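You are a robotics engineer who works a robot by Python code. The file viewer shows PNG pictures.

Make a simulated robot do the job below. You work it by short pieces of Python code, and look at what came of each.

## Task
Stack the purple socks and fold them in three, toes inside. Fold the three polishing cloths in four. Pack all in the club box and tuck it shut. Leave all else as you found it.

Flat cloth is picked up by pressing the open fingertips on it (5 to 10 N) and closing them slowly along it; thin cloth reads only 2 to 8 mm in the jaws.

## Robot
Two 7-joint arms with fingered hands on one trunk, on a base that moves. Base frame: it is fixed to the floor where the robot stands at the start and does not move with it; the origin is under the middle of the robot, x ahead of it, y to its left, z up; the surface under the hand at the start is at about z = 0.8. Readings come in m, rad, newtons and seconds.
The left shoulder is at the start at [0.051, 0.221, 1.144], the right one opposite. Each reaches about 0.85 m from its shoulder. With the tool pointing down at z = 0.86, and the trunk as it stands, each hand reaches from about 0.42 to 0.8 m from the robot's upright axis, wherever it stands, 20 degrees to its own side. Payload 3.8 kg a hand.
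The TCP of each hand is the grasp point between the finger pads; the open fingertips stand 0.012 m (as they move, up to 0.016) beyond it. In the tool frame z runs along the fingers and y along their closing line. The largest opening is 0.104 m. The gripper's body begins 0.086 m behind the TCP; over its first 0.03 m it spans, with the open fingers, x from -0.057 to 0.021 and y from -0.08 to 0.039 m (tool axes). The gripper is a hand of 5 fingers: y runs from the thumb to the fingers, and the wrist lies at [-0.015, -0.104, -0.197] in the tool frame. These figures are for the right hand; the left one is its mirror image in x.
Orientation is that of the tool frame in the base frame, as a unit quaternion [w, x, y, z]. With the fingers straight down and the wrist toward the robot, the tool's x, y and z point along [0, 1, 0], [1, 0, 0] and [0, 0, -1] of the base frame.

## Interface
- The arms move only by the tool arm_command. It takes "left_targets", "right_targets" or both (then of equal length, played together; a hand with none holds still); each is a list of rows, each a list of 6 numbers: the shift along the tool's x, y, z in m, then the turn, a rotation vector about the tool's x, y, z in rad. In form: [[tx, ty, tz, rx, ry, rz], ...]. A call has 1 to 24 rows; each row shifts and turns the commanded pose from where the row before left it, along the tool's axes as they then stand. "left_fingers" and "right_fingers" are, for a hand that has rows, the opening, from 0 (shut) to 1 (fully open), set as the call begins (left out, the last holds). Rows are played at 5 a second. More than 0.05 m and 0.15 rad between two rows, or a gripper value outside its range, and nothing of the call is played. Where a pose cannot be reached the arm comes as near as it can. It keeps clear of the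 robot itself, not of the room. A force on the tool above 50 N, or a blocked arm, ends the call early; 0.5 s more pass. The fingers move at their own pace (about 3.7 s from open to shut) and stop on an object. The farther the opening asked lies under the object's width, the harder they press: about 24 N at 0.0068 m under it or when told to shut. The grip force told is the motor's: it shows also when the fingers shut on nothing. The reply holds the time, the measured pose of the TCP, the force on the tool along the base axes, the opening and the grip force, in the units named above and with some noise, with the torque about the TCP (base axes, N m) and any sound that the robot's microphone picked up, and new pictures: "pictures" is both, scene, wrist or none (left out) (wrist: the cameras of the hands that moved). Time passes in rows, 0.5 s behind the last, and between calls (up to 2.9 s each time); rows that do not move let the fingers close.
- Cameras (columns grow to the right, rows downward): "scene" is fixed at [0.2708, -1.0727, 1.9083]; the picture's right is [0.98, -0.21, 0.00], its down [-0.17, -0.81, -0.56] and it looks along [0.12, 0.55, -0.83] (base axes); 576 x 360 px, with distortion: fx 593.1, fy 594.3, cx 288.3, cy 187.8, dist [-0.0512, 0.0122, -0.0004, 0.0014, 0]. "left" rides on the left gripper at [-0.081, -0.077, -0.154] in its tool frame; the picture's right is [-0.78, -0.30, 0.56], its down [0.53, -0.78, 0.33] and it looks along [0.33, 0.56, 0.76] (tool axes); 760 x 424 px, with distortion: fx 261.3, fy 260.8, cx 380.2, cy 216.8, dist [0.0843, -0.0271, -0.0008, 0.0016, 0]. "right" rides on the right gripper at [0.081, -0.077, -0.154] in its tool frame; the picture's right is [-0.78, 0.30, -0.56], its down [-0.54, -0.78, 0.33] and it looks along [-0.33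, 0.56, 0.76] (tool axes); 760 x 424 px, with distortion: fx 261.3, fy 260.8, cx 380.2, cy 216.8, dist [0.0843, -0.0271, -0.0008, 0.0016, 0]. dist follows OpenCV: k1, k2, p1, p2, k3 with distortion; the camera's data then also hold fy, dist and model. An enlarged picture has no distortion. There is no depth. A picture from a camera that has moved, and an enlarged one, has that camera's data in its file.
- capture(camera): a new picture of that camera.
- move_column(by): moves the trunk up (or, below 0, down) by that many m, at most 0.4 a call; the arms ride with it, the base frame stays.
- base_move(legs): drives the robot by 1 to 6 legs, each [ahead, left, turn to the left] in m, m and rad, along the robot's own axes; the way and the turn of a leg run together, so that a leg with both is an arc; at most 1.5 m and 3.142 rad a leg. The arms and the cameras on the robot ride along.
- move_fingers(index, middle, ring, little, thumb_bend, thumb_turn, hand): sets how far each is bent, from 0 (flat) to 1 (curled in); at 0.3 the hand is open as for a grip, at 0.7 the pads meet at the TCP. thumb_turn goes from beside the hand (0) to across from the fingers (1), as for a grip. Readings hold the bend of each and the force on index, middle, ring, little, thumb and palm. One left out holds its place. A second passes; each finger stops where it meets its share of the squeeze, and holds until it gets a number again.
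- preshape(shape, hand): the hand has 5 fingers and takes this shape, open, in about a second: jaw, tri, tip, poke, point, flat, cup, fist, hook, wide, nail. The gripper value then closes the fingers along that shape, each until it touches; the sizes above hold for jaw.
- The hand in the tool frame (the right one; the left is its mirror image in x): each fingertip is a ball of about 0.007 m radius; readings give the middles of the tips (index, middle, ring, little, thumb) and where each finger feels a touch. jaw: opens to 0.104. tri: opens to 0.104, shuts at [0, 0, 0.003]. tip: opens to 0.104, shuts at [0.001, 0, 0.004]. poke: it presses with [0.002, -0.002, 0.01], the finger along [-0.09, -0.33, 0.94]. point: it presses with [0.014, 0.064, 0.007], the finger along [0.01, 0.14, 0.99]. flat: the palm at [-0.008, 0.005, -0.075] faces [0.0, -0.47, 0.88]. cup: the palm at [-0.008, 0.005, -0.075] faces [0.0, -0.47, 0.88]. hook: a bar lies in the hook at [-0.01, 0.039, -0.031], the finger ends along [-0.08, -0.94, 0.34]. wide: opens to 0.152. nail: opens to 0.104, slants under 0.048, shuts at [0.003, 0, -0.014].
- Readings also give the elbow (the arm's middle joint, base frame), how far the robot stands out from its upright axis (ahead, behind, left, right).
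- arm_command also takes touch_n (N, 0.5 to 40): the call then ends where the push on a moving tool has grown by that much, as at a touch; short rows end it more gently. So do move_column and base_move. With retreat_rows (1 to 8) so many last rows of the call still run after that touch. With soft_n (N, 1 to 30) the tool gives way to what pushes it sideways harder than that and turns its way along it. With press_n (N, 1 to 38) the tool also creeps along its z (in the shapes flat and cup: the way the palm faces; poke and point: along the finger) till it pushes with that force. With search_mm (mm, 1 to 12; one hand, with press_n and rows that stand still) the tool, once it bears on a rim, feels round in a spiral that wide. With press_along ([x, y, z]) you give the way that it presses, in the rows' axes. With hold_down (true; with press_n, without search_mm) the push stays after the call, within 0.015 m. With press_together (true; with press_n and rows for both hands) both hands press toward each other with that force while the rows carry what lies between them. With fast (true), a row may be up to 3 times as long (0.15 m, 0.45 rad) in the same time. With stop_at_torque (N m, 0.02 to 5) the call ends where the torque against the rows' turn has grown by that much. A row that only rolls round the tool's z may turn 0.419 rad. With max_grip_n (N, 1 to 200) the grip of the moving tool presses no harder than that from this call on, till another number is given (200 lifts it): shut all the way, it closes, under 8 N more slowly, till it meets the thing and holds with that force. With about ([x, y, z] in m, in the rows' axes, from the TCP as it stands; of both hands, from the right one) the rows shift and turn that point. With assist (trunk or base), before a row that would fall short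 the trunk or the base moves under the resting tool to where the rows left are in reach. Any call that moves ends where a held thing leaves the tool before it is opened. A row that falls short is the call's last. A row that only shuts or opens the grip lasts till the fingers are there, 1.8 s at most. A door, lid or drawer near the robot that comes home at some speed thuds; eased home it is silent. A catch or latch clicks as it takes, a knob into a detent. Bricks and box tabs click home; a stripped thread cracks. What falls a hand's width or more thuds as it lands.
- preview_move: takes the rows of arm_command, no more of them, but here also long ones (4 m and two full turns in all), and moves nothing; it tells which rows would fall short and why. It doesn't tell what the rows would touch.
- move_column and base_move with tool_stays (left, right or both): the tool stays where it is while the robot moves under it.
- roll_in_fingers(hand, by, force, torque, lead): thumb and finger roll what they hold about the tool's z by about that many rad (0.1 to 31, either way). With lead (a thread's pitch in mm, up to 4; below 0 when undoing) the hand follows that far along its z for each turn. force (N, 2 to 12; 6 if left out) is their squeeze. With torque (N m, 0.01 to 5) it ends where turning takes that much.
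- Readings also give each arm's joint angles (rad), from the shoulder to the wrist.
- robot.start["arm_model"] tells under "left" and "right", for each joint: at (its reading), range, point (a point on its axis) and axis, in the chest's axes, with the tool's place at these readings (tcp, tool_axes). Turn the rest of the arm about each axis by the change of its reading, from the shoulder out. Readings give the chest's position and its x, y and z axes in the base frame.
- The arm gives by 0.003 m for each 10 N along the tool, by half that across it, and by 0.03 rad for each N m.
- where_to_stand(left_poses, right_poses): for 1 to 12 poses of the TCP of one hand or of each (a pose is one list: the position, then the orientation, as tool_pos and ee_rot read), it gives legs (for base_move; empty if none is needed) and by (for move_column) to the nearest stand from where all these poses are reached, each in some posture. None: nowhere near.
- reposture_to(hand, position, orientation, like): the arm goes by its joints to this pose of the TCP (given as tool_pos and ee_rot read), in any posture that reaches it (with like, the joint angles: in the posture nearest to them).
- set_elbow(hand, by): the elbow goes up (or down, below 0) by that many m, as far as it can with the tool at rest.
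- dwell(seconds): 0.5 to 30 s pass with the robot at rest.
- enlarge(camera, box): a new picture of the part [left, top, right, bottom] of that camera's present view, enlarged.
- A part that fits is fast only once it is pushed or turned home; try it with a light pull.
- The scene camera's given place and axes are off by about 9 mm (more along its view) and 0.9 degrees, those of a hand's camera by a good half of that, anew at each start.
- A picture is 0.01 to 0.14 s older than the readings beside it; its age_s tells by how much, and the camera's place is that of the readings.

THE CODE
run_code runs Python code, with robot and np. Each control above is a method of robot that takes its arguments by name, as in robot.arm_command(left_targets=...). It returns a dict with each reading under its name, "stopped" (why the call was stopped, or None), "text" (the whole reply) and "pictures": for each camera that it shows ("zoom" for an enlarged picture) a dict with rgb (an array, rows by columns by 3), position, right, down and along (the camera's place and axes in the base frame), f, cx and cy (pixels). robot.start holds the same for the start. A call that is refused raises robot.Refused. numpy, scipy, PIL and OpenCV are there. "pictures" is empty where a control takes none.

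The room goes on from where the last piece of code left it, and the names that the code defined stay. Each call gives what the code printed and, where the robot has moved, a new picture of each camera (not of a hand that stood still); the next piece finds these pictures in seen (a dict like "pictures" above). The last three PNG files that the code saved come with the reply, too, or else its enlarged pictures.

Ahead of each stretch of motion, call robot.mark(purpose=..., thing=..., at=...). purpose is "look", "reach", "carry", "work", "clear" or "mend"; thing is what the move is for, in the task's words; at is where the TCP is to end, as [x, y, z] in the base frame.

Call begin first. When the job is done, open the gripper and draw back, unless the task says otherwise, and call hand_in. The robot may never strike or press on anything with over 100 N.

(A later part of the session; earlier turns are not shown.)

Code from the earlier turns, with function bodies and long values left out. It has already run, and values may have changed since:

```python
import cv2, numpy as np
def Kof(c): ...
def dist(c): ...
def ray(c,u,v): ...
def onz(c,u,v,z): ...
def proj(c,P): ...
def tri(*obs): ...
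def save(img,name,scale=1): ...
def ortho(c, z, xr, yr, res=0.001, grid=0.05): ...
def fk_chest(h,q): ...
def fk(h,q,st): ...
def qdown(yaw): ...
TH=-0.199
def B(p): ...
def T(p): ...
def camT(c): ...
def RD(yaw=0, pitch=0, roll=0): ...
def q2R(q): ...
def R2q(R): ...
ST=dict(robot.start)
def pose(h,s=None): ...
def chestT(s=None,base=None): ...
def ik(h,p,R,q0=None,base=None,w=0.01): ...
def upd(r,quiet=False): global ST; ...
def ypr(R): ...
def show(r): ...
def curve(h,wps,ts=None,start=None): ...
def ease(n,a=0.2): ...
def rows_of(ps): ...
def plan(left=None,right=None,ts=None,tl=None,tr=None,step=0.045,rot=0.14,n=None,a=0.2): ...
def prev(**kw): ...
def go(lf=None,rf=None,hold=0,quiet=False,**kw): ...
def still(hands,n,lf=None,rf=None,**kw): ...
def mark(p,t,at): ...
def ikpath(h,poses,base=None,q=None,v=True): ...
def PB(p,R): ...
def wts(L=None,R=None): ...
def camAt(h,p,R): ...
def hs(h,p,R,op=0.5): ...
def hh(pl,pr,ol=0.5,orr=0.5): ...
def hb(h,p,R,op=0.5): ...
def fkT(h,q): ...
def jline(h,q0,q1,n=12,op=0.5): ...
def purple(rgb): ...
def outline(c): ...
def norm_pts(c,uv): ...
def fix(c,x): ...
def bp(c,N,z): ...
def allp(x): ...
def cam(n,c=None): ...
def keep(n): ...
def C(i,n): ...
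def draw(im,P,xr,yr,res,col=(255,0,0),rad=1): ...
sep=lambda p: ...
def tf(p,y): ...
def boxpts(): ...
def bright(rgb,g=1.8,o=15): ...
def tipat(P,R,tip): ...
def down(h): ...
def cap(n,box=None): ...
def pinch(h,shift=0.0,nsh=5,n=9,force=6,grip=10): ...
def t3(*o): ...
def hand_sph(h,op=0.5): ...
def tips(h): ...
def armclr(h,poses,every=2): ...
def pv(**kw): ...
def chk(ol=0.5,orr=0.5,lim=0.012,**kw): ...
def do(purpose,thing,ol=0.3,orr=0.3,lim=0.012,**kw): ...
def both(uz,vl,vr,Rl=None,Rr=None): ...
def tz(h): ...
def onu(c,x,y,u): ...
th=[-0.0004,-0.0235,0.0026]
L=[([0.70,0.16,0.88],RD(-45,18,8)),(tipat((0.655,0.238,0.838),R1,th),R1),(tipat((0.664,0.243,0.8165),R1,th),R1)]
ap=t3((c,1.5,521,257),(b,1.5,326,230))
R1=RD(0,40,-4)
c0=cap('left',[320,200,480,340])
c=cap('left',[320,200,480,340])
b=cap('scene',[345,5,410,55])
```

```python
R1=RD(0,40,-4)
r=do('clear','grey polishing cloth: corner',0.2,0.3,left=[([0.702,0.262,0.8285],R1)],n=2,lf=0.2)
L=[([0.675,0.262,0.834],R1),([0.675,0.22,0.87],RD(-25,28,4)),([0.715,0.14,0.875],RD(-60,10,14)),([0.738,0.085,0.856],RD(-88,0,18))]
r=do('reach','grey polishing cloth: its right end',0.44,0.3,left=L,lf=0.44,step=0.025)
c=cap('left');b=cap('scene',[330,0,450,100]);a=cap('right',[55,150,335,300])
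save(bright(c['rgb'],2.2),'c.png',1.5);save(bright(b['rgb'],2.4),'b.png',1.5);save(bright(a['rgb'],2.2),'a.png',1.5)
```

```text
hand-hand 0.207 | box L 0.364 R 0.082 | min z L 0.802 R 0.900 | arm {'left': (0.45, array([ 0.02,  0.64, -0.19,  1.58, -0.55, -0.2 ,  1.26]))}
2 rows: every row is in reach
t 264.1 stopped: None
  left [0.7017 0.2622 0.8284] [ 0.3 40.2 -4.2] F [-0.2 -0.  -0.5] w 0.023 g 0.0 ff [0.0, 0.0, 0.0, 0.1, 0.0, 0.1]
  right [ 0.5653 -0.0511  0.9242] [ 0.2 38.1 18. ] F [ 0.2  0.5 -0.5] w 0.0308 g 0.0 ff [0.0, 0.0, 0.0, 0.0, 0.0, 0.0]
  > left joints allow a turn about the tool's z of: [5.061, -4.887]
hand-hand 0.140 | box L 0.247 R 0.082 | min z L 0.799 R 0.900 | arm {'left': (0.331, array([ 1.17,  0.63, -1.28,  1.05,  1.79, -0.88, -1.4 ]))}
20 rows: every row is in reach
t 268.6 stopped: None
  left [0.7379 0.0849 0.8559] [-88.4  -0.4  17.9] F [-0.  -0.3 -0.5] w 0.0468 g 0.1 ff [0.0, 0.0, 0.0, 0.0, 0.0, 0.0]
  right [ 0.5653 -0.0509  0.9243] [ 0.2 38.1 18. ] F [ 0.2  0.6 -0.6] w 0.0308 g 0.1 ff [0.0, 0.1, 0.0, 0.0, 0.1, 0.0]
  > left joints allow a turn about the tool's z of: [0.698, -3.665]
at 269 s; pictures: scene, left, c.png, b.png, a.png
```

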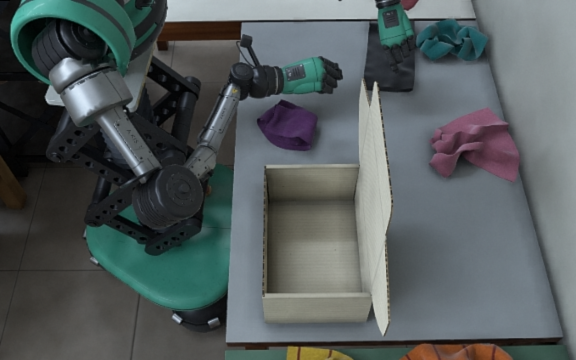

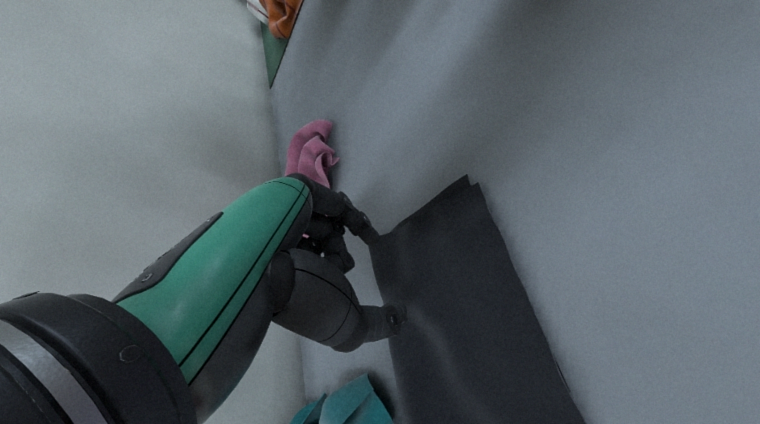

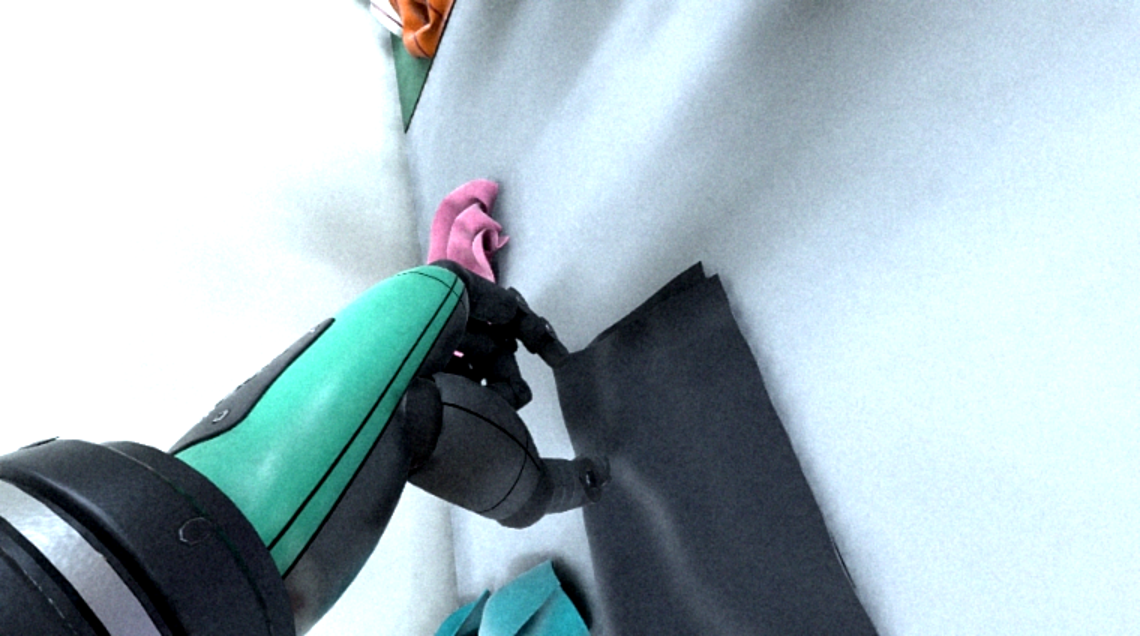

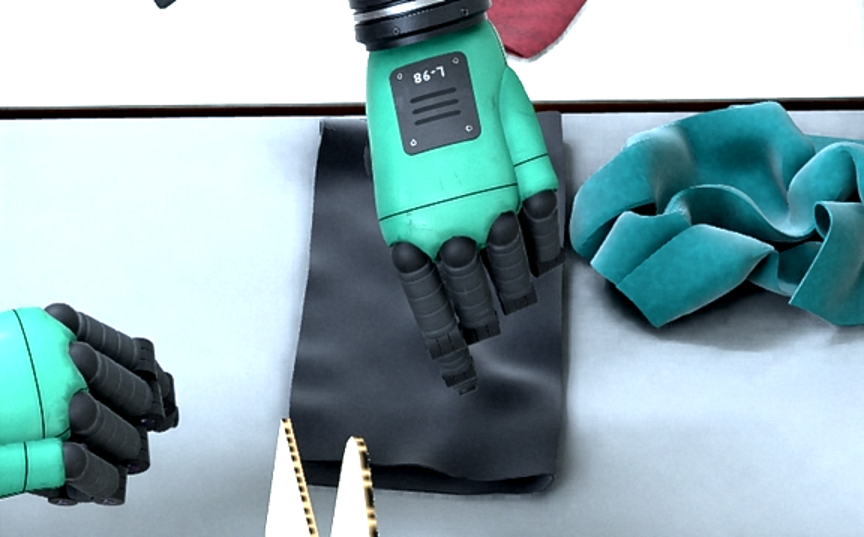

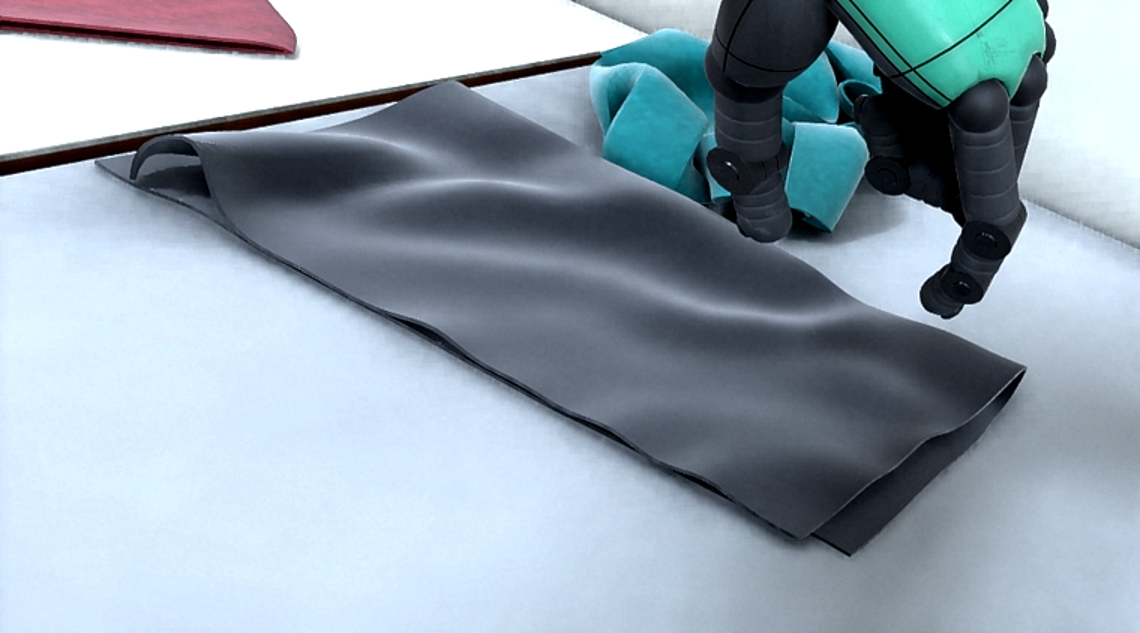

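```python
print('lowNR',onz(c,701/1.5,262/1.5,0.802),'topNR',onz(c,718/1.5,275/1.5,0.804))
print('FR',onz(b,553/1.5,483/1.5,0.807),'low edge mid',onz(b,430/1.5,491/1.5,0.802),'top edge mid',onz(b,420/1.5,467/1.5,0.808),onz(c,640/1.5,313/1.5,0.808))
print('NL',onz(b,321/1.5,122/1.5,0.802),'FL',onz(b,560/1.5,112/1.5,0.812),'near mid',onz(b,304/1.5,300/1.5,0.803),'far mid',onz(b,566/1.5,300/1.5,0.806))
print(tips('left'))
```

```text
lowNR [0.6681 0.0431 0.802 ] topNR [0.6641 0.0566 0.804 ]
FR [0.7851 0.0305 0.807 ] low edge mid [0.7281 0.0307 0.802 ] top edge mid [0.7235 0.0404 0.808 ] [0.7096 0.0457 0.808 ]
NL [0.6975 0.288  0.802 ] FL [0.8185 0.2824 0.812 ] near mid [0.6785 0.1573 0.803 ] far mid [0.8065 0.1527 0.806 ]
[[0.7397 0.0543 0.8511]
 [0.738  0.116  0.8539]]
at 269 s; pictures: none, as the robot has not moved
```

```python
R1=RD(-97,0,18)
r=do('reach','grey polishing cloth: its right end',0.42,0.3,left=[([0.735,0.079,0.835],R1),([0.735,0.079,0.8175],R1)],lf=0.42,step=0.012)
r=still(['left'],3,press_n=7,press_along=down('left'))
r=pinch('left',0,5,10,7,16)
print(tips('left'))
c=cap('left',[330,170,560,380]);b=cap('scene',[330,0,450,100]);a=cap('right',[55,150,335,300])
save(bright(c['rgb'],2.2),'c.png',1.2);save(bright(b['rgb'],2.4),'b.png',1.2);save(bright(a['rgb'],2.2),'a.png',1.2)
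```

```text
hand-hand 0.136 | box L 0.246 R 0.082 | min z L 0.806 R 0.900 | arm {'left': (0.33, array([ 1.55,  0.43, -2.29,  0.83, -0.17,  0.74,  1.09]))}
7 rows: every row is in reach
t 270.3 stopped: None
  left [0.7347 0.0777 0.8175] [-96.7   0.5  18. ] F [ 0.5 -0.3 -0.5] w 0.0438 g 0.1 ff [0.1, 0.1, 0.1, 0.0, 0.0, 0.0]
  right [ 0.5653 -0.0509  0.9242] [ 0.2 38.1 18. ] F [ 0.1  0.5 -0.8] w 0.0308 g 0.1 ff [0.0, 0.1, 0.0, 0.1, 0.1, 0.0]
  > left joints allow a turn about the tool's z of: [0.349, -3.665]
t 271.2 stopped: None
  left [0.7346 0.0781 0.8141] [-96.7   0.4  18.2] F [-1.8  1.   8. ] w 0.0442 g 0.0 ff [0.0, 0.0, 0.0, 0.0, 4.7, 0.1]
  right [ 0.5643 -0.0513  0.9247] [ 0.2 38.2 18.1] F [ 0.1  0.2 -0.7] w 0.0308 g 0.1 ff [0.0, 0.0, 0.0, 0.0, 0.0, 0.1]
  > left joints allow a turn about the tool's z of: [0.349, -3.665]
t 276.0 stopped: None
  left [0.7351 0.0769 0.815 ] [-96.8   0.7  18.2] F [-0.7 -0.5  7.2] w 0.0 g 16.2 ff [0.0, 0.1, 0.1, 0.0, 0.0, 0.1]
  right [ 0.5647 -0.0513  0.9246] [ 0.2 38.1 18. ] F [-0.   0.1 -0.5] w 0.0308 g 0.1 ff [0.0, 0.0, 0.1, 0.0, 0.0, 0.0]
  > left joints allow a turn about the tool's z of: [0.349, -3.665]
[[0.7338 0.065  0.8098]
 [0.7366 0.0801 0.8113]]
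at 276 s; pictures: scene, left, c.png, b.png, a.png
```

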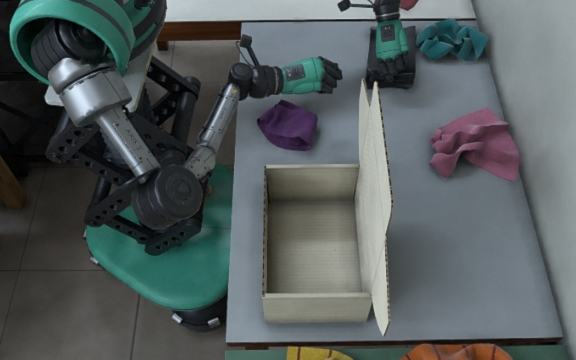

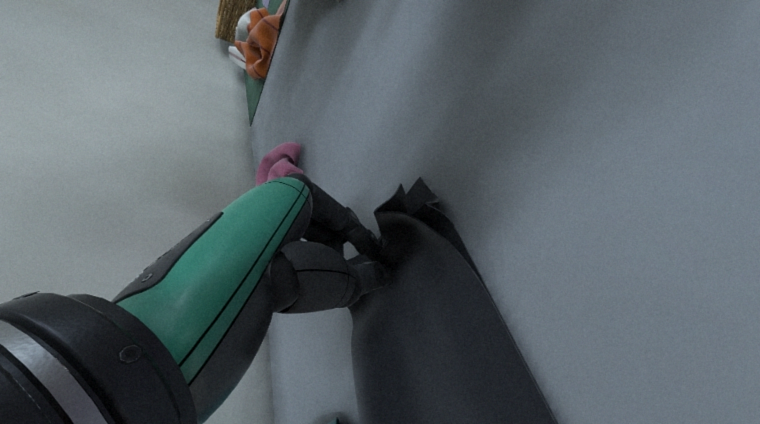

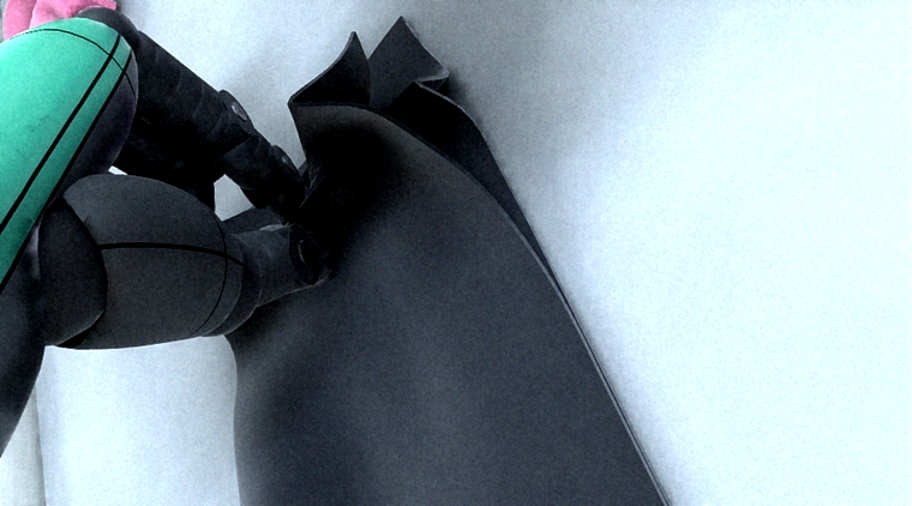

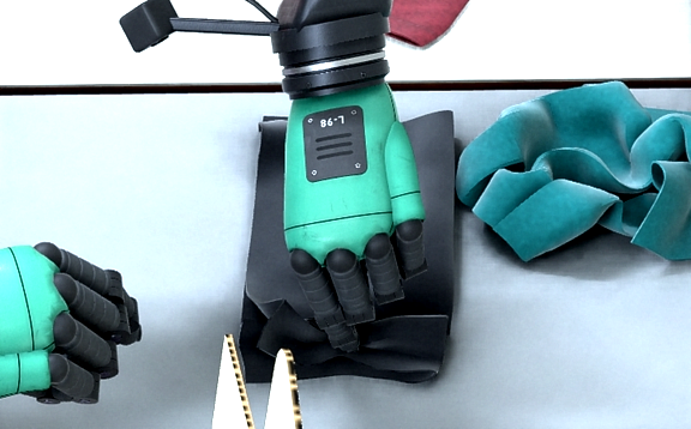

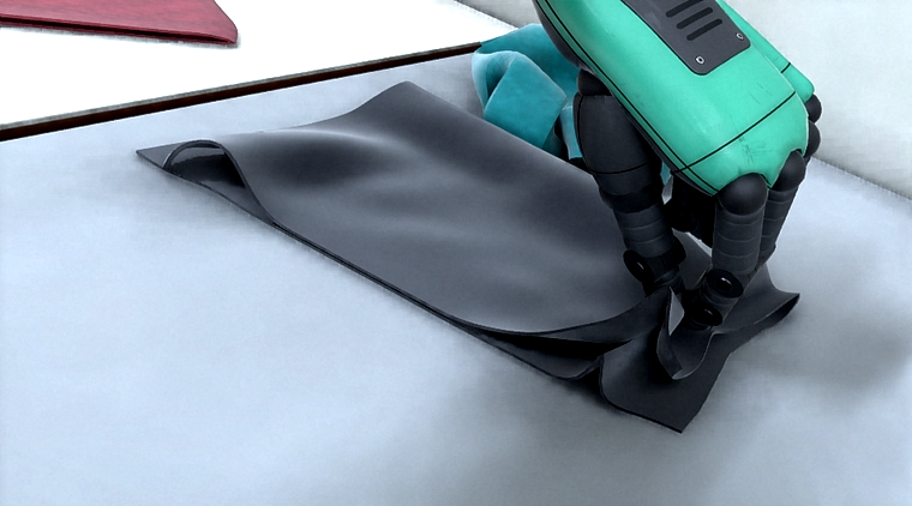

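```python
L=[([0.736,0.082,0.835],RD(-97,4,18)),([0.739,0.105,0.856],RD(-97,12,16))]
r=do('work','grey polishing cloth: second fold',0.05,0.3,left=L,step=0.012)
c=cap('left',[330,150,600,400]);b=cap('scene',[330,0,450,100]);a=cap('right',[55,130,335,300])
save(bright(c['rgb'],2.2),'c.png',1.2);save(bright(b['rgb'],2.4),'b.png',1.2);save(bright(a['rgb'],2.2),'a.png',1.5)
```

```text
hand-hand 0.139 | box L 0.256 R 0.082 | min z L 0.803 R 0.900 | arm {'left': (0.334, array([ 1.45,  0.51, -2.04,  0.65, -0.18,  1.03,  1.03]))}
7 rows: every row is in reach
t 277.9 stopped: None
  left [0.738  0.1056 0.8527] [-97.   11.5  16.1] F [ 0.4  0.1 -0.5] w 0.0 g 15.7 ff [0.1, 0.1, 0.0, 0.0, 0.0, 0.1]
  right [ 0.5653 -0.0512  0.9241] [ 0.2 38.1 18. ] F [ 0.   0.4 -0.7] w 0.0308 g 0.0 ff [0.1, 0.1, 0.0, 0.0, 0.0, 0.1]
  > left joints allow a turn about the tool's z of: [0.175, -3.84]
at 278 s; pictures: scene, left, c.png, b.png, a.png
```

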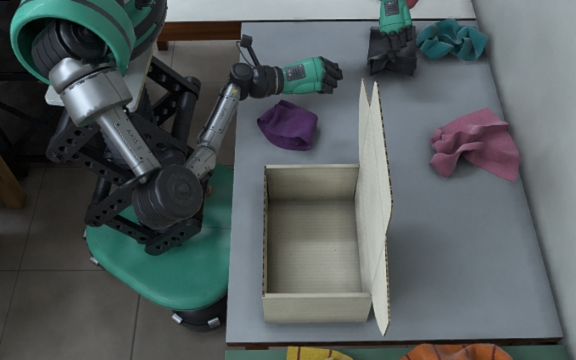

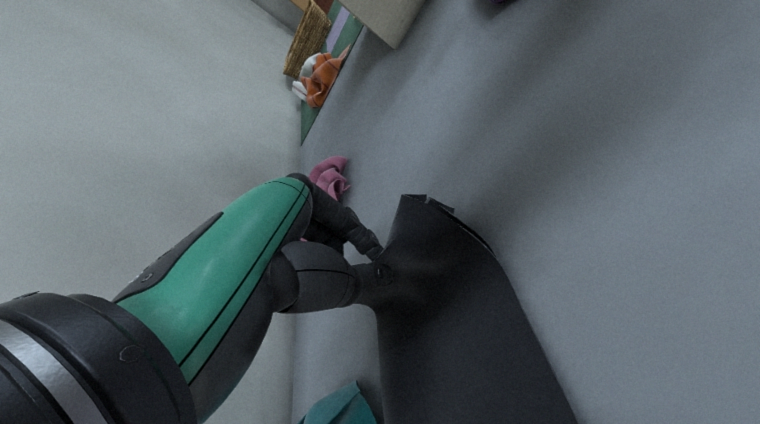

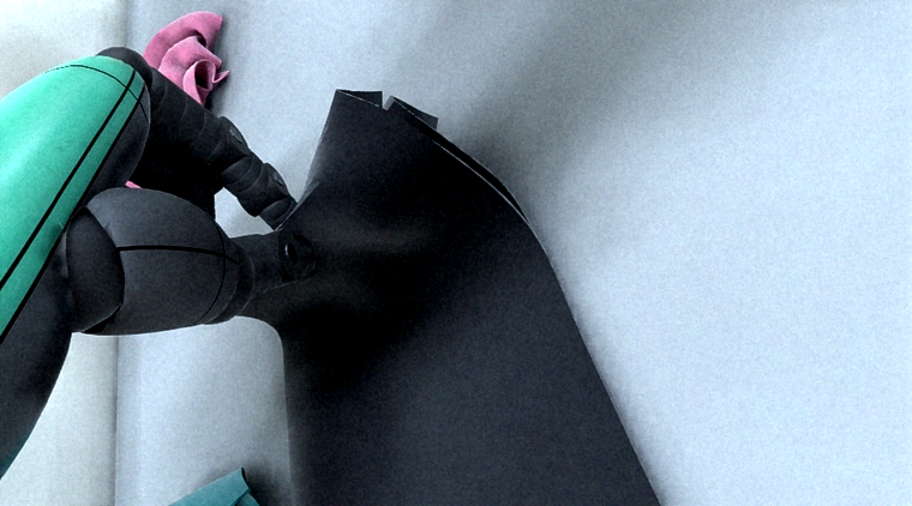

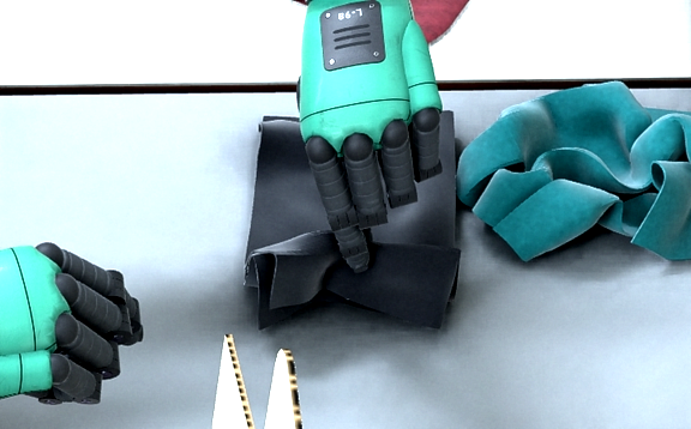

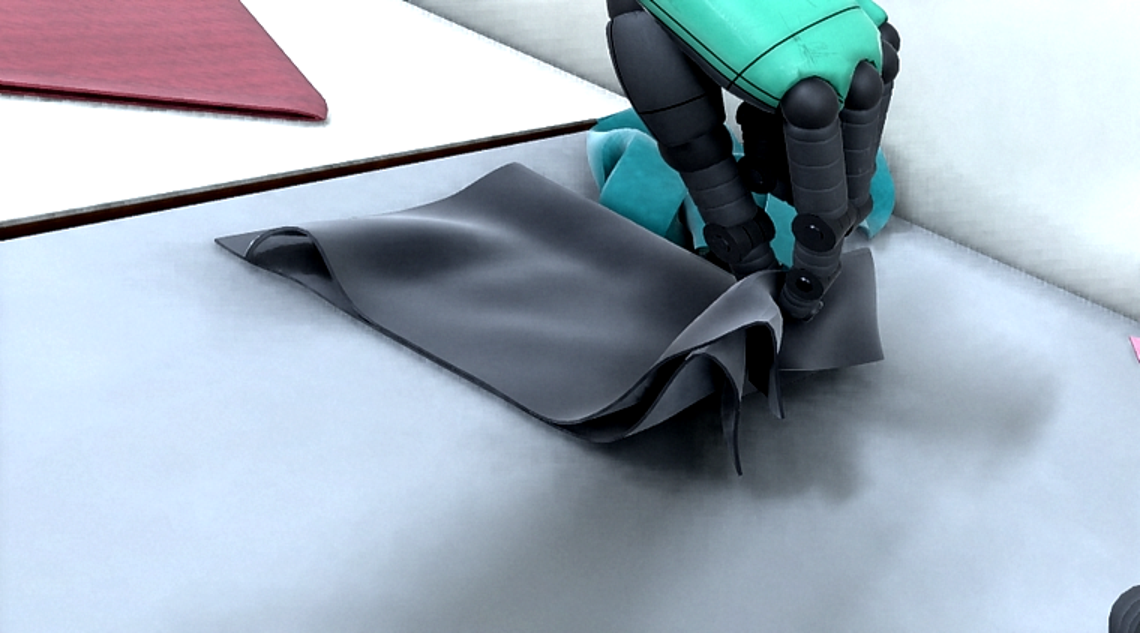

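```python
print(onz(b,259/1.2,120/1.2,0.802),onz(b,454/1.2,111/1.2,0.812),ST['left_joint angles'])
L=[([0.742,0.14,0.866],RD(-97,25,14)),([0.746,0.175,0.853],RD(-97,36,11)),([0.748,0.192,0.834],RD(-97,42,10))]
ikpath('left',L)
r=do('work','grey polishing cloth: second fold',0.05,0.3,left=L,step=0.014)
c=cap('left',[330,100,630,400]);b=cap('scene',[330,0,450,100]);a=cap('right',[55,130,335,300])
save(bright(c['rgb'],2.2),'c.png',1.2);save(bright(b['rgb'],2.4),'b.png',1.2);save(bright(a['rgb'],2.2),'a.png',1.5)
```

```text
[0.6972 0.2667 0.802 ] [0.8198 0.2622 0.812 ] [1.457, 0.52, -2.035, 0.686, -0.197, 1.002, 1.04]
left [0.742 0.14  0.866] [-97.  25.  14.] err 0.0067 0.037 [ 1.3   0.39 -1.91  0.19 -0.04  1.4   0.94] elb [0.42 0.25 1.12] wr [0.72 0.32 1.  ]
left [0.746 0.175 0.853] [-97.  36.  11.] err 0.0277 0.155 [ 1.23  0.46 -1.88  0.19  0.08  1.46  0.9 ] elb [0.41 0.27 1.11] wr [0.69 0.36 0.98]
left [0.748 0.192 0.834] [-97.  42.  10.] err 0.0411 0.229 [ 1.18  0.49 -1.88  0.19  0.18  1.47  0.87] elb [0.4  0.27 1.09] wr [0.68 0.38 0.95]
hand-hand 0.173 | box L 0.286 R 0.082 | min z L 0.817 R 0.900 | arm {'left': (0.395, array([ 1.18,  0.49, -1.88,  0.19,  0.17,  1.47,  0.87]))}
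11 rows: left hand would fall short: row 4, 5, 6, 7, 8, 9, 10, 11 (row 4: the arm is stretched; short by 0.005 m and 0.035 rad; the last pose is in reach with the trunk moved by -0.25 m; with assist the robot looks for a place from which the rows are in reach)
NOT MOVED
at 278 s; pictures: scene, c.png, b.png, a.png
```

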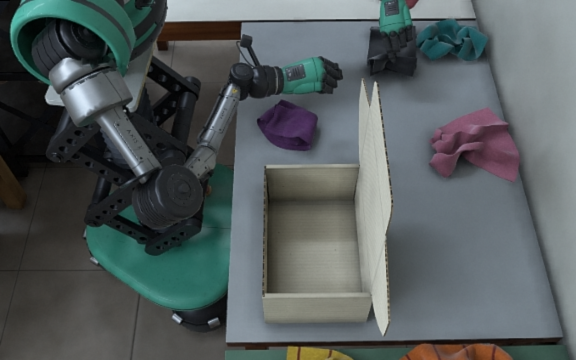

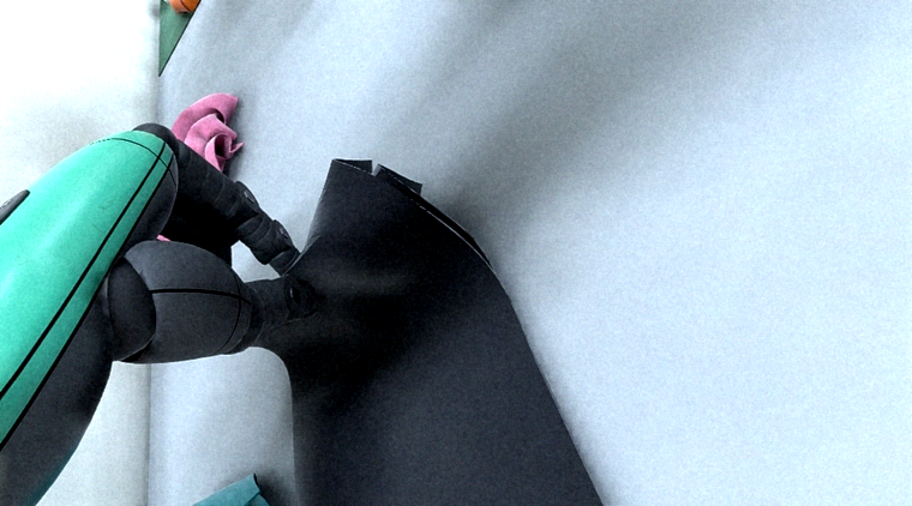

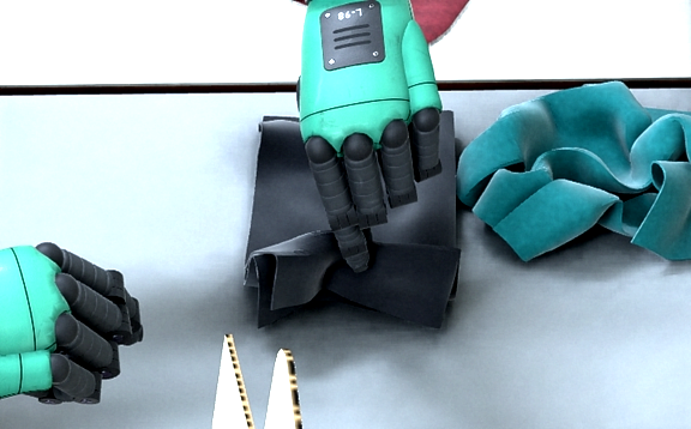

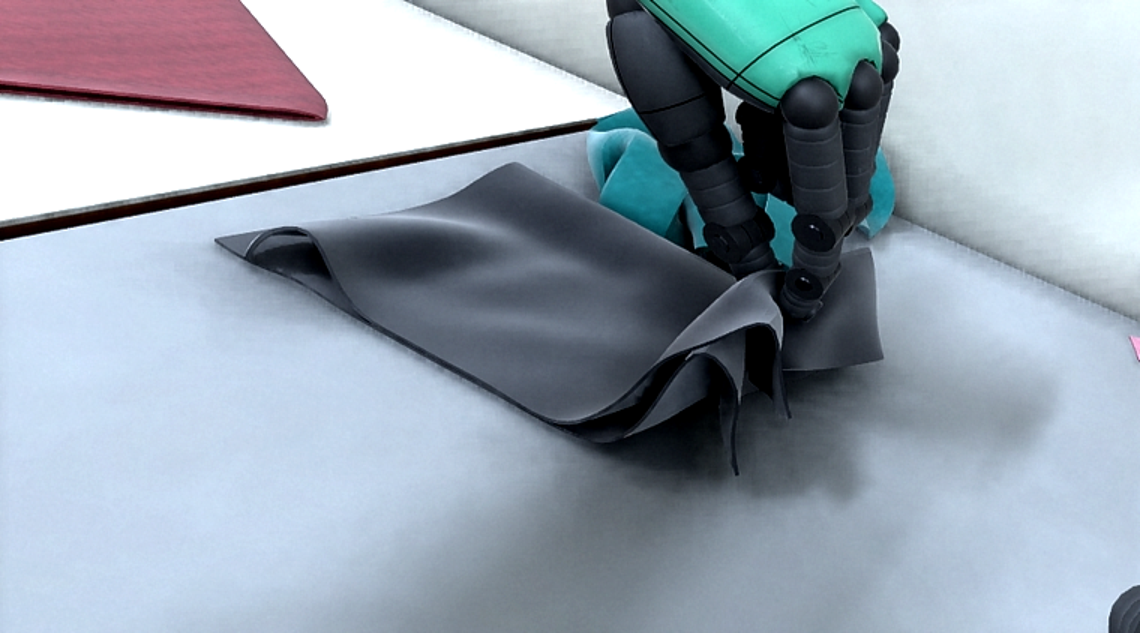

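```python
bx=T(np.array([0.0952,-0.055,0]));hd=np.degrees(-0.285-TH);print(bx,hd)
for dz in(-0.085,-0.11):
  for R1 in (RD(-90,38,20),RD(-85,38,20),RD(-80,38,16),RD(-90,30,22)):
    ikpath('left',[([0.748,0.192,0.834],R1)],base=(bx[0],bx[1],hd,dz))
    S=hs('left',np.array([0.748,0.192,0.834]),R1,0.3);i=np.argsort(S[0][:,2]-S[1])[:1];print('   minz',(S[0][i,2]-S[1][i]).round(3),S[0][i].round(3),'cam z',(np.array([0.748,0.192,0.834])+R1@[-0.081,-0.077,-0.154]).round(3))
```

```text
[ 0.1042 -0.0351  0.    ] -4.927437038125078
left [0.748 0.192 0.834] [-90.  38.  20.] err 0.0003 0.001 [ 1.27  0.55 -1.76  0.26  0.11  1.44  0.91] elb [0.4  0.29 1.04] wr [0.69 0.39 0.92]
   minz [0.81] [[0.749 0.208 0.818]] cam z [0.619 0.325 0.879]
left [0.748 0.192 0.834] [-85.  38.  20.] err 0.0000 0.000 [ 1.31  0.76 -1.77  0.65  0.14  1.18  0.89] elb [0.38 0.34 1.06] wr [0.68 0.39 0.92]
   minz [0.81] [[0.748 0.208 0.818]] cam z [0.608 0.313 0.879]
left [0.748 0.192 0.834] [-80.  38.  16.] err 0.0000 0.000 [ 1.32  0.79 -1.79  0.72  0.14  1.11  0.95] elb [0.38 0.35 1.06] wr [0.67 0.38 0.92]
   minz [0.81] [[0.746 0.208 0.818]] cam z [0.606 0.307 0.886]
left [0.748 0.192 0.834] [-90.  30.  22.] err 0.0000 0.000 [ 1.39  0.76 -1.84  0.69  0.03  1.16  0.9 ] elb [0.39 0.34 1.07] wr [0.69 0.38 0.95]
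   minz [0.812] [[0.749 0.21  0.82 ]] cam z [0.615 0.315 0.893]
left [0.748 0.192 0.834] [-90.  38.  20.] err 0.0000 0.000 [ 1.35  0.69 -1.79  0.51  0.1   1.33  0.94] elb [0.39 0.33 1.04] wr [0.69 0.39 0.92]
   minz [0.81] [[0.749 0.208 0.818]] cam z [0.619 0.325 0.879]
left [0.748 0.192 0.834] [-85.  38.  20.] err 0.0000 0.000 [ 1.37  0.82 -1.79  0.76  0.12  1.14  0.93] elb [0.38 0.36 1.05] wr [0.68 0.39 0.92]
   minz [0.81] [[0.748 0.208 0.818]] cam z [0.608 0.313 0.879]
left [0.748 0.192 0.834] [-80.  38.  16.] err 0.0000 0.000 [ 1.39  0.85 -1.81  0.82  0.12  1.08  0.99] elb [0.37 0.37 1.05] wr [0.67 0.38 0.92]
   minz [0.81] [[0.746 0.208 0.818]] cam z [0.606 0.307 0.886]
left [0.748 0.192 0.834] [-90.  30.  22.] err 0.0000 0.000 [ 1.45  0.81 -1.86  0.78  0.01  1.13  0.94] elb [0.38 0.36 1.06] wr [0.69 0.38 0.95]
   minz [0.812] [[0.749 0.21  0.82 ]] cam z [0.615 0.315 0.893]
at 278 s; pictures: none, as the robot has not moved
```

```python
mark('work','grey polishing cloth: second fold',[0.748,0.192,0.834])
r=upd(robot.move_column(by=-0.11,tool_stays='both'));print(ST['chest position'],ST['left_joint angles'],ST['right_joint angles'])
L=[([0.742,0.14,0.866],RD(-95,23,18)),([0.746,0.175,0.853],RD(-93,33,18)),([0.748,0.192,0.834],RD(-91,38,18))]
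r=do('work','grey polishing cloth: second fold',0.05,0.3,left=L,step=0.014)
c=cap('left',[330,100,630,400]);b=cap('scene',[330,0,450,100]);a=cap('right',[55,130,335,300])
save(bright(c['rgb'],2.2),'c.png',1.2);save(bright(b['rgb'],2.4),'b.png',1.2);save(bright(a['rgb'],2.2),'a.png',1.5)
```

```text
t 280.6 stopped: None
  left [0.7388 0.106  0.8534] [-97.3  11.6  16. ] F [ 0.  -0.2 -0.9] w 0.0 g 16.4 ff [0.0, 0.1, 0.0, 0.1, 0.1, 0.0]
  right [ 0.566  -0.0506  0.9252] [ 0.2 38.1 18. ] F [-0.4  0.7 -0.8] w 0.0308 g 0.1 ff [0.0, 0.0, 0.0, 0.0, 0.0, 0.1]
[0.1166, -0.0607, 1.1117] [1.937, 0.791, -2.128, 1.208, -0.319, 0.911, 1.286] [1.007, 0.719, -1.297, 2.41, -0.248, -1.274, 1.506]
hand-hand 0.174 | box L 0.287 R 0.082 | min z L 0.818 R 0.901 | arm {'left': (0.399, array([ 1.55,  0.87, -1.88,  0.83,  0.11,  1.25,  0.93]))}
11 rows: every row is in reach
t 283.3 stopped: None
  left [0.7476 0.192  0.8327] [-91.2  38.1  18.3] F [-0.1  0.4 -0.7] w 0.0 g 15.8 ff [0.0, 0.1, 0.0, 0.0, 0.0, 0.0]
  right [ 0.5651 -0.0509  0.9242] [ 0.2 38.1 18. ] F [ 0.1  0.6 -0.5] w 0.0308 g 0.1 ff [0.0, 0.0, 0.1, 0.0, 0.0, 0.0]
  > left joints allow a turn about the tool's z of: [0.524, -4.538]
at 283 s; pictures: scene, left, c.png, b.png, a.png
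```

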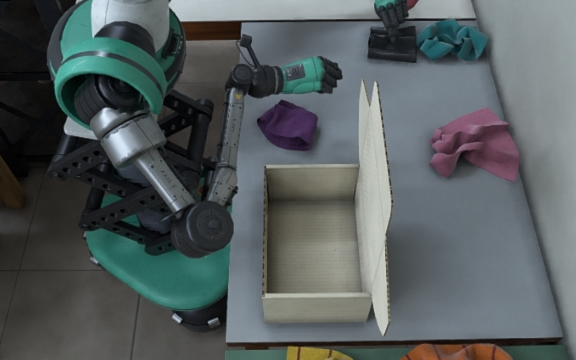

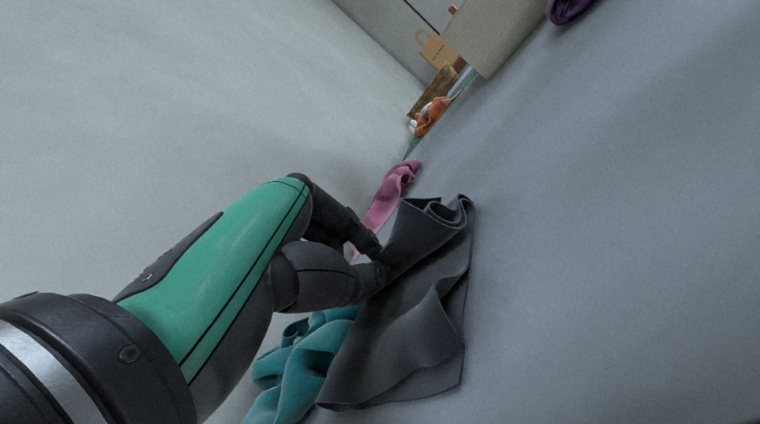

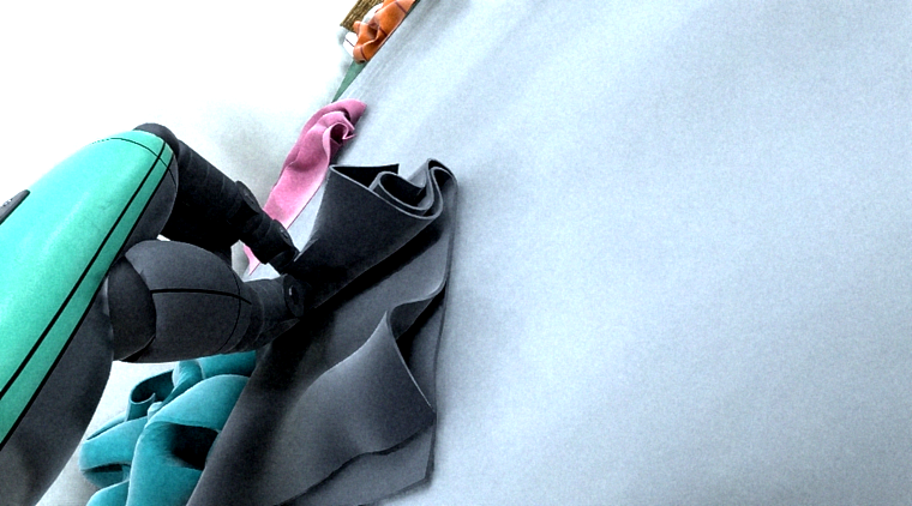

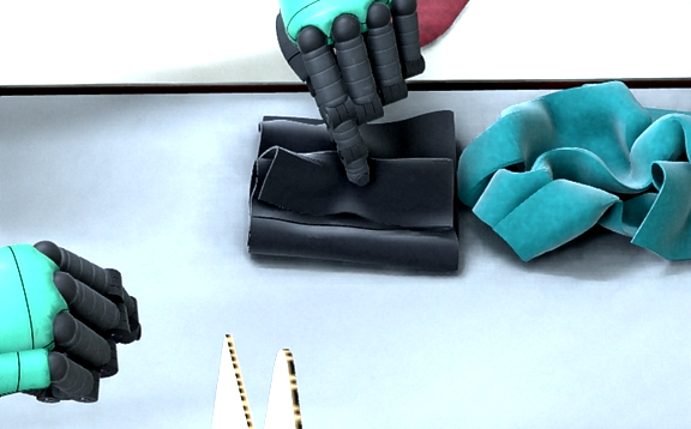

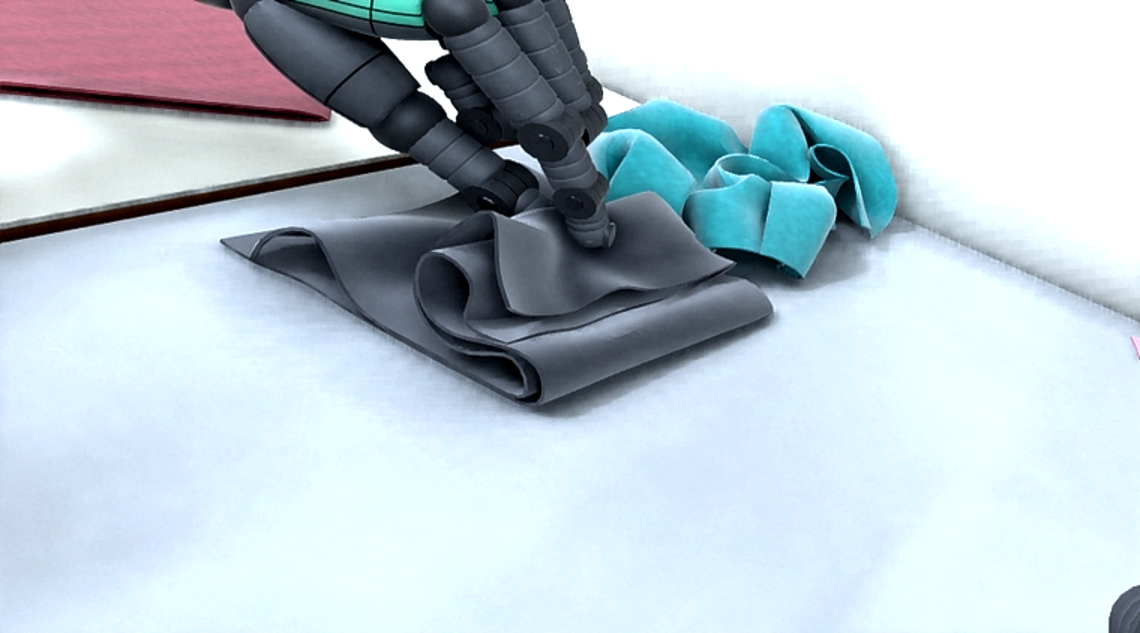

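```python
print(onz(b,249/1.2,252/1.2,0.806),onz(b,458/1.2,269/1.2,0.806))
R1=RD(-91,38,18)
r=do('clear','grey polishing cloth',0.3,0.3,left=[([0.748,0.194,0.838],R1)],n=3,lf=0.28)
a=cap('right',[55,130,335,300]);save(bright(a['rgb'],2.2),'a.png',1.2)
r=do('clear','grey polishing cloth',0.3,0.3,left=[([0.75,0.225,0.848],R1),([0.748,0.255,0.875],RD(-88,32,18))],step=0.016)
c=cap('left',[330,100,630,400]);b=cap('right',[55,130,335,300])
save(bright(c['rgb'],2.2),'c.png',1.2);save(bright(b['rgb'],2.2),'b.png',1.2)
```

```text
[0.6807 0.1437 0.806 ] [0.8066 0.1277 0.806 ]
hand-hand 0.263 | box L 0.390 R 0.082 | min z L 0.809 R 0.900 | arm {'left': (0.52, array([ 1.55,  0.88, -1.85,  0.83,  0.09,  1.25,  0.95]))}
3 rows: every row is in reach
t 284.4 stopped: None
  left [0.748  0.1938 0.8383] [-90.9  38.1  17.7] F [ 0.1  0.2 -0.8] w 0.0284 g 0.0 ff [0.0, 0.1, 0.0, 0.1, 0.0, 0.0]
  right [ 0.5651 -0.0509  0.9241] [ 0.2 38.1 18. ] F [ 0.1  0.5 -0.4] w 0.0308 g 0.1 ff [0.0, 0.0, 0.0, 0.0, 0.1, 0.1]
  > left joints allow a turn about the tool's z of: [0.524, -4.538]
hand-hand 0.264 | box L 0.390 R 0.082 | min z L 0.814 R 0.900 | arm {'left': (0.519, array([ 1.68,  0.99, -1.89,  0.87, -0.03,  1.26,  1.05]))}
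6 rows: every row is in reach
t 286.1 stopped: None
  left [0.7478 0.2551 0.8756] [-87.9  31.8  18.2] F [ 0.1  0.  -0.3] w 0.0294 g 0.0 ff [0.0, 0.0, 0.0, 0.1, 0.1, 0.0]
  right [ 0.5651 -0.0509  0.924 ] [ 0.2 38.1 18. ] F [ 0.2  0.6 -0.6] w 0.0308 g 0.0 ff [0.0, 0.0, 0.1, 0.0, 0.0, 0.0]
  > left joints allow a turn about the tool's z of: [0.524, -1.396]
at 286 s; pictures: scene, left, a.png, c.png, b.png
```

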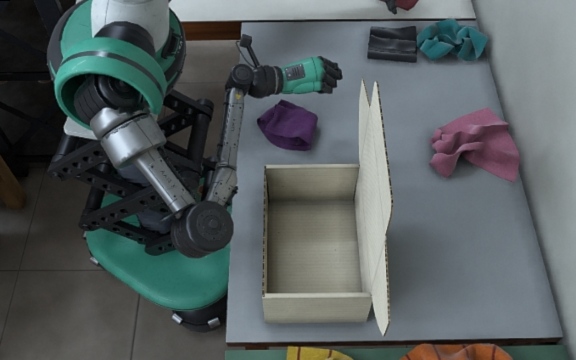

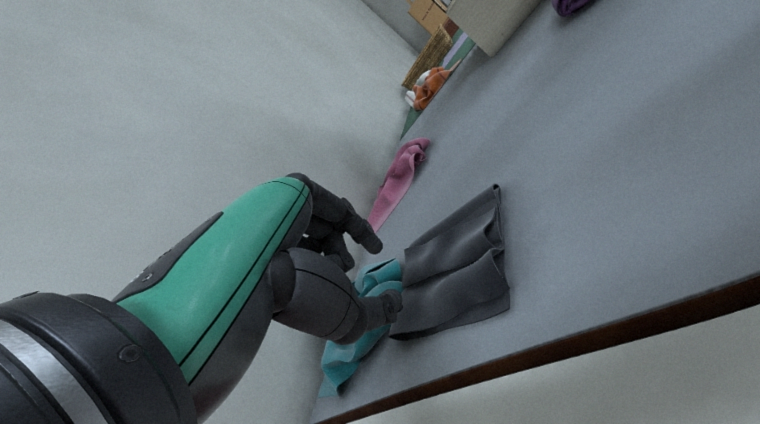

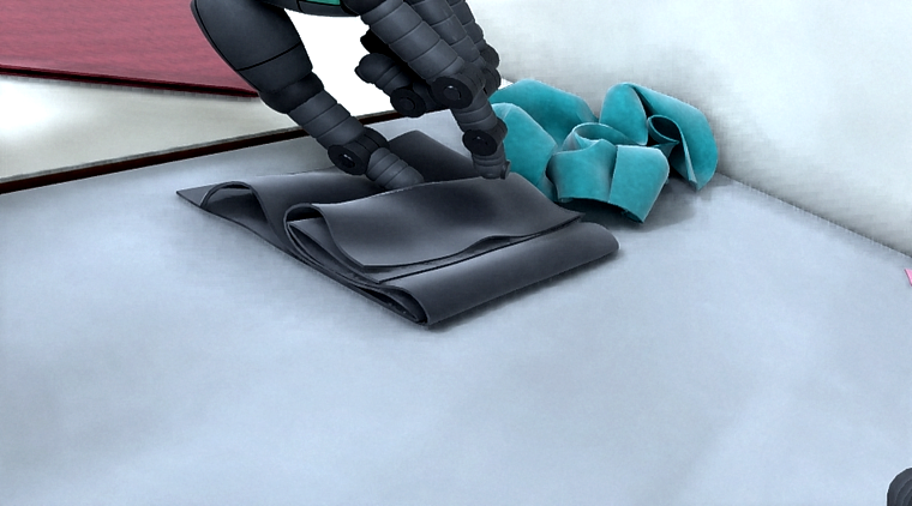

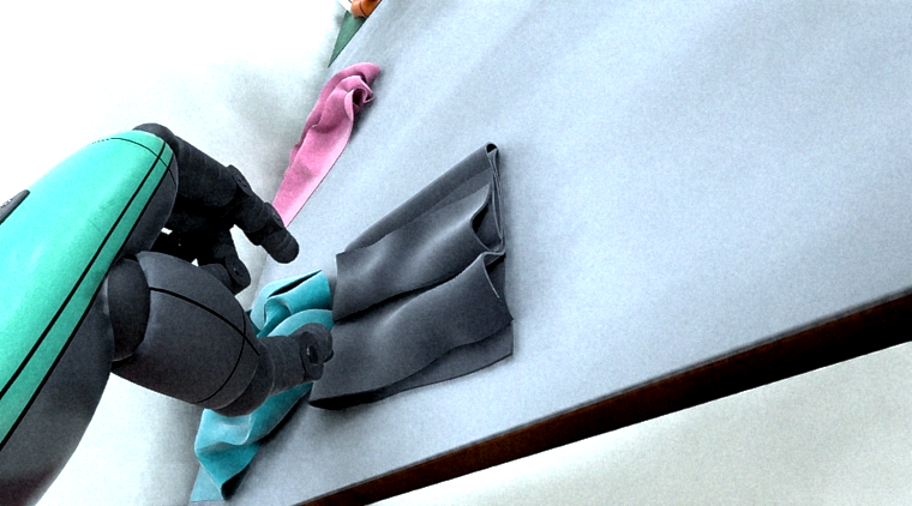

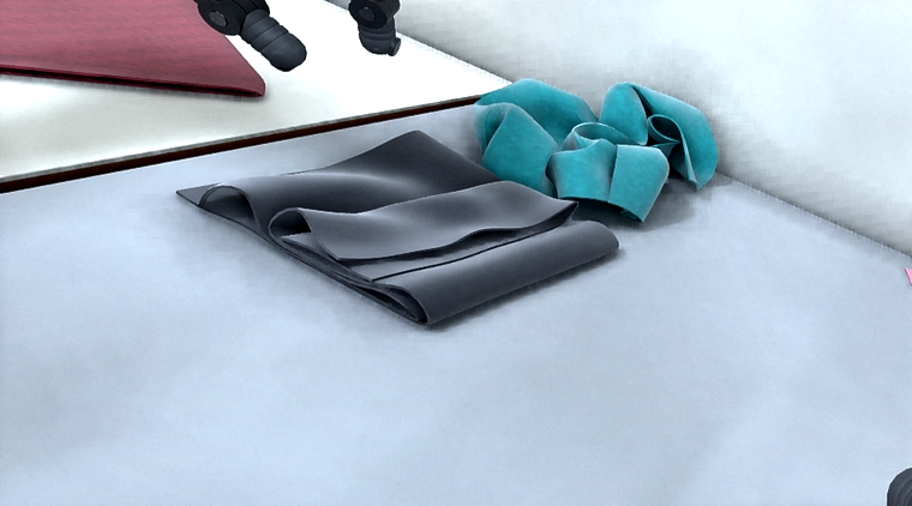

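```python
a=cap('right',[125,170,255,250]);b=cap('scene',[362,20,426,66]);c=cap('left',[380,170,530,350])
save(bright(c['rgb'],2.4),'c.png',1.5);save(bright(b['rgb'],2.6),'b.png',1.5);save(bright(a['rgb'],2.4),'a.png',1.5)
```

```text
at 286 s; pictures: c.png, b.png, a.png
```

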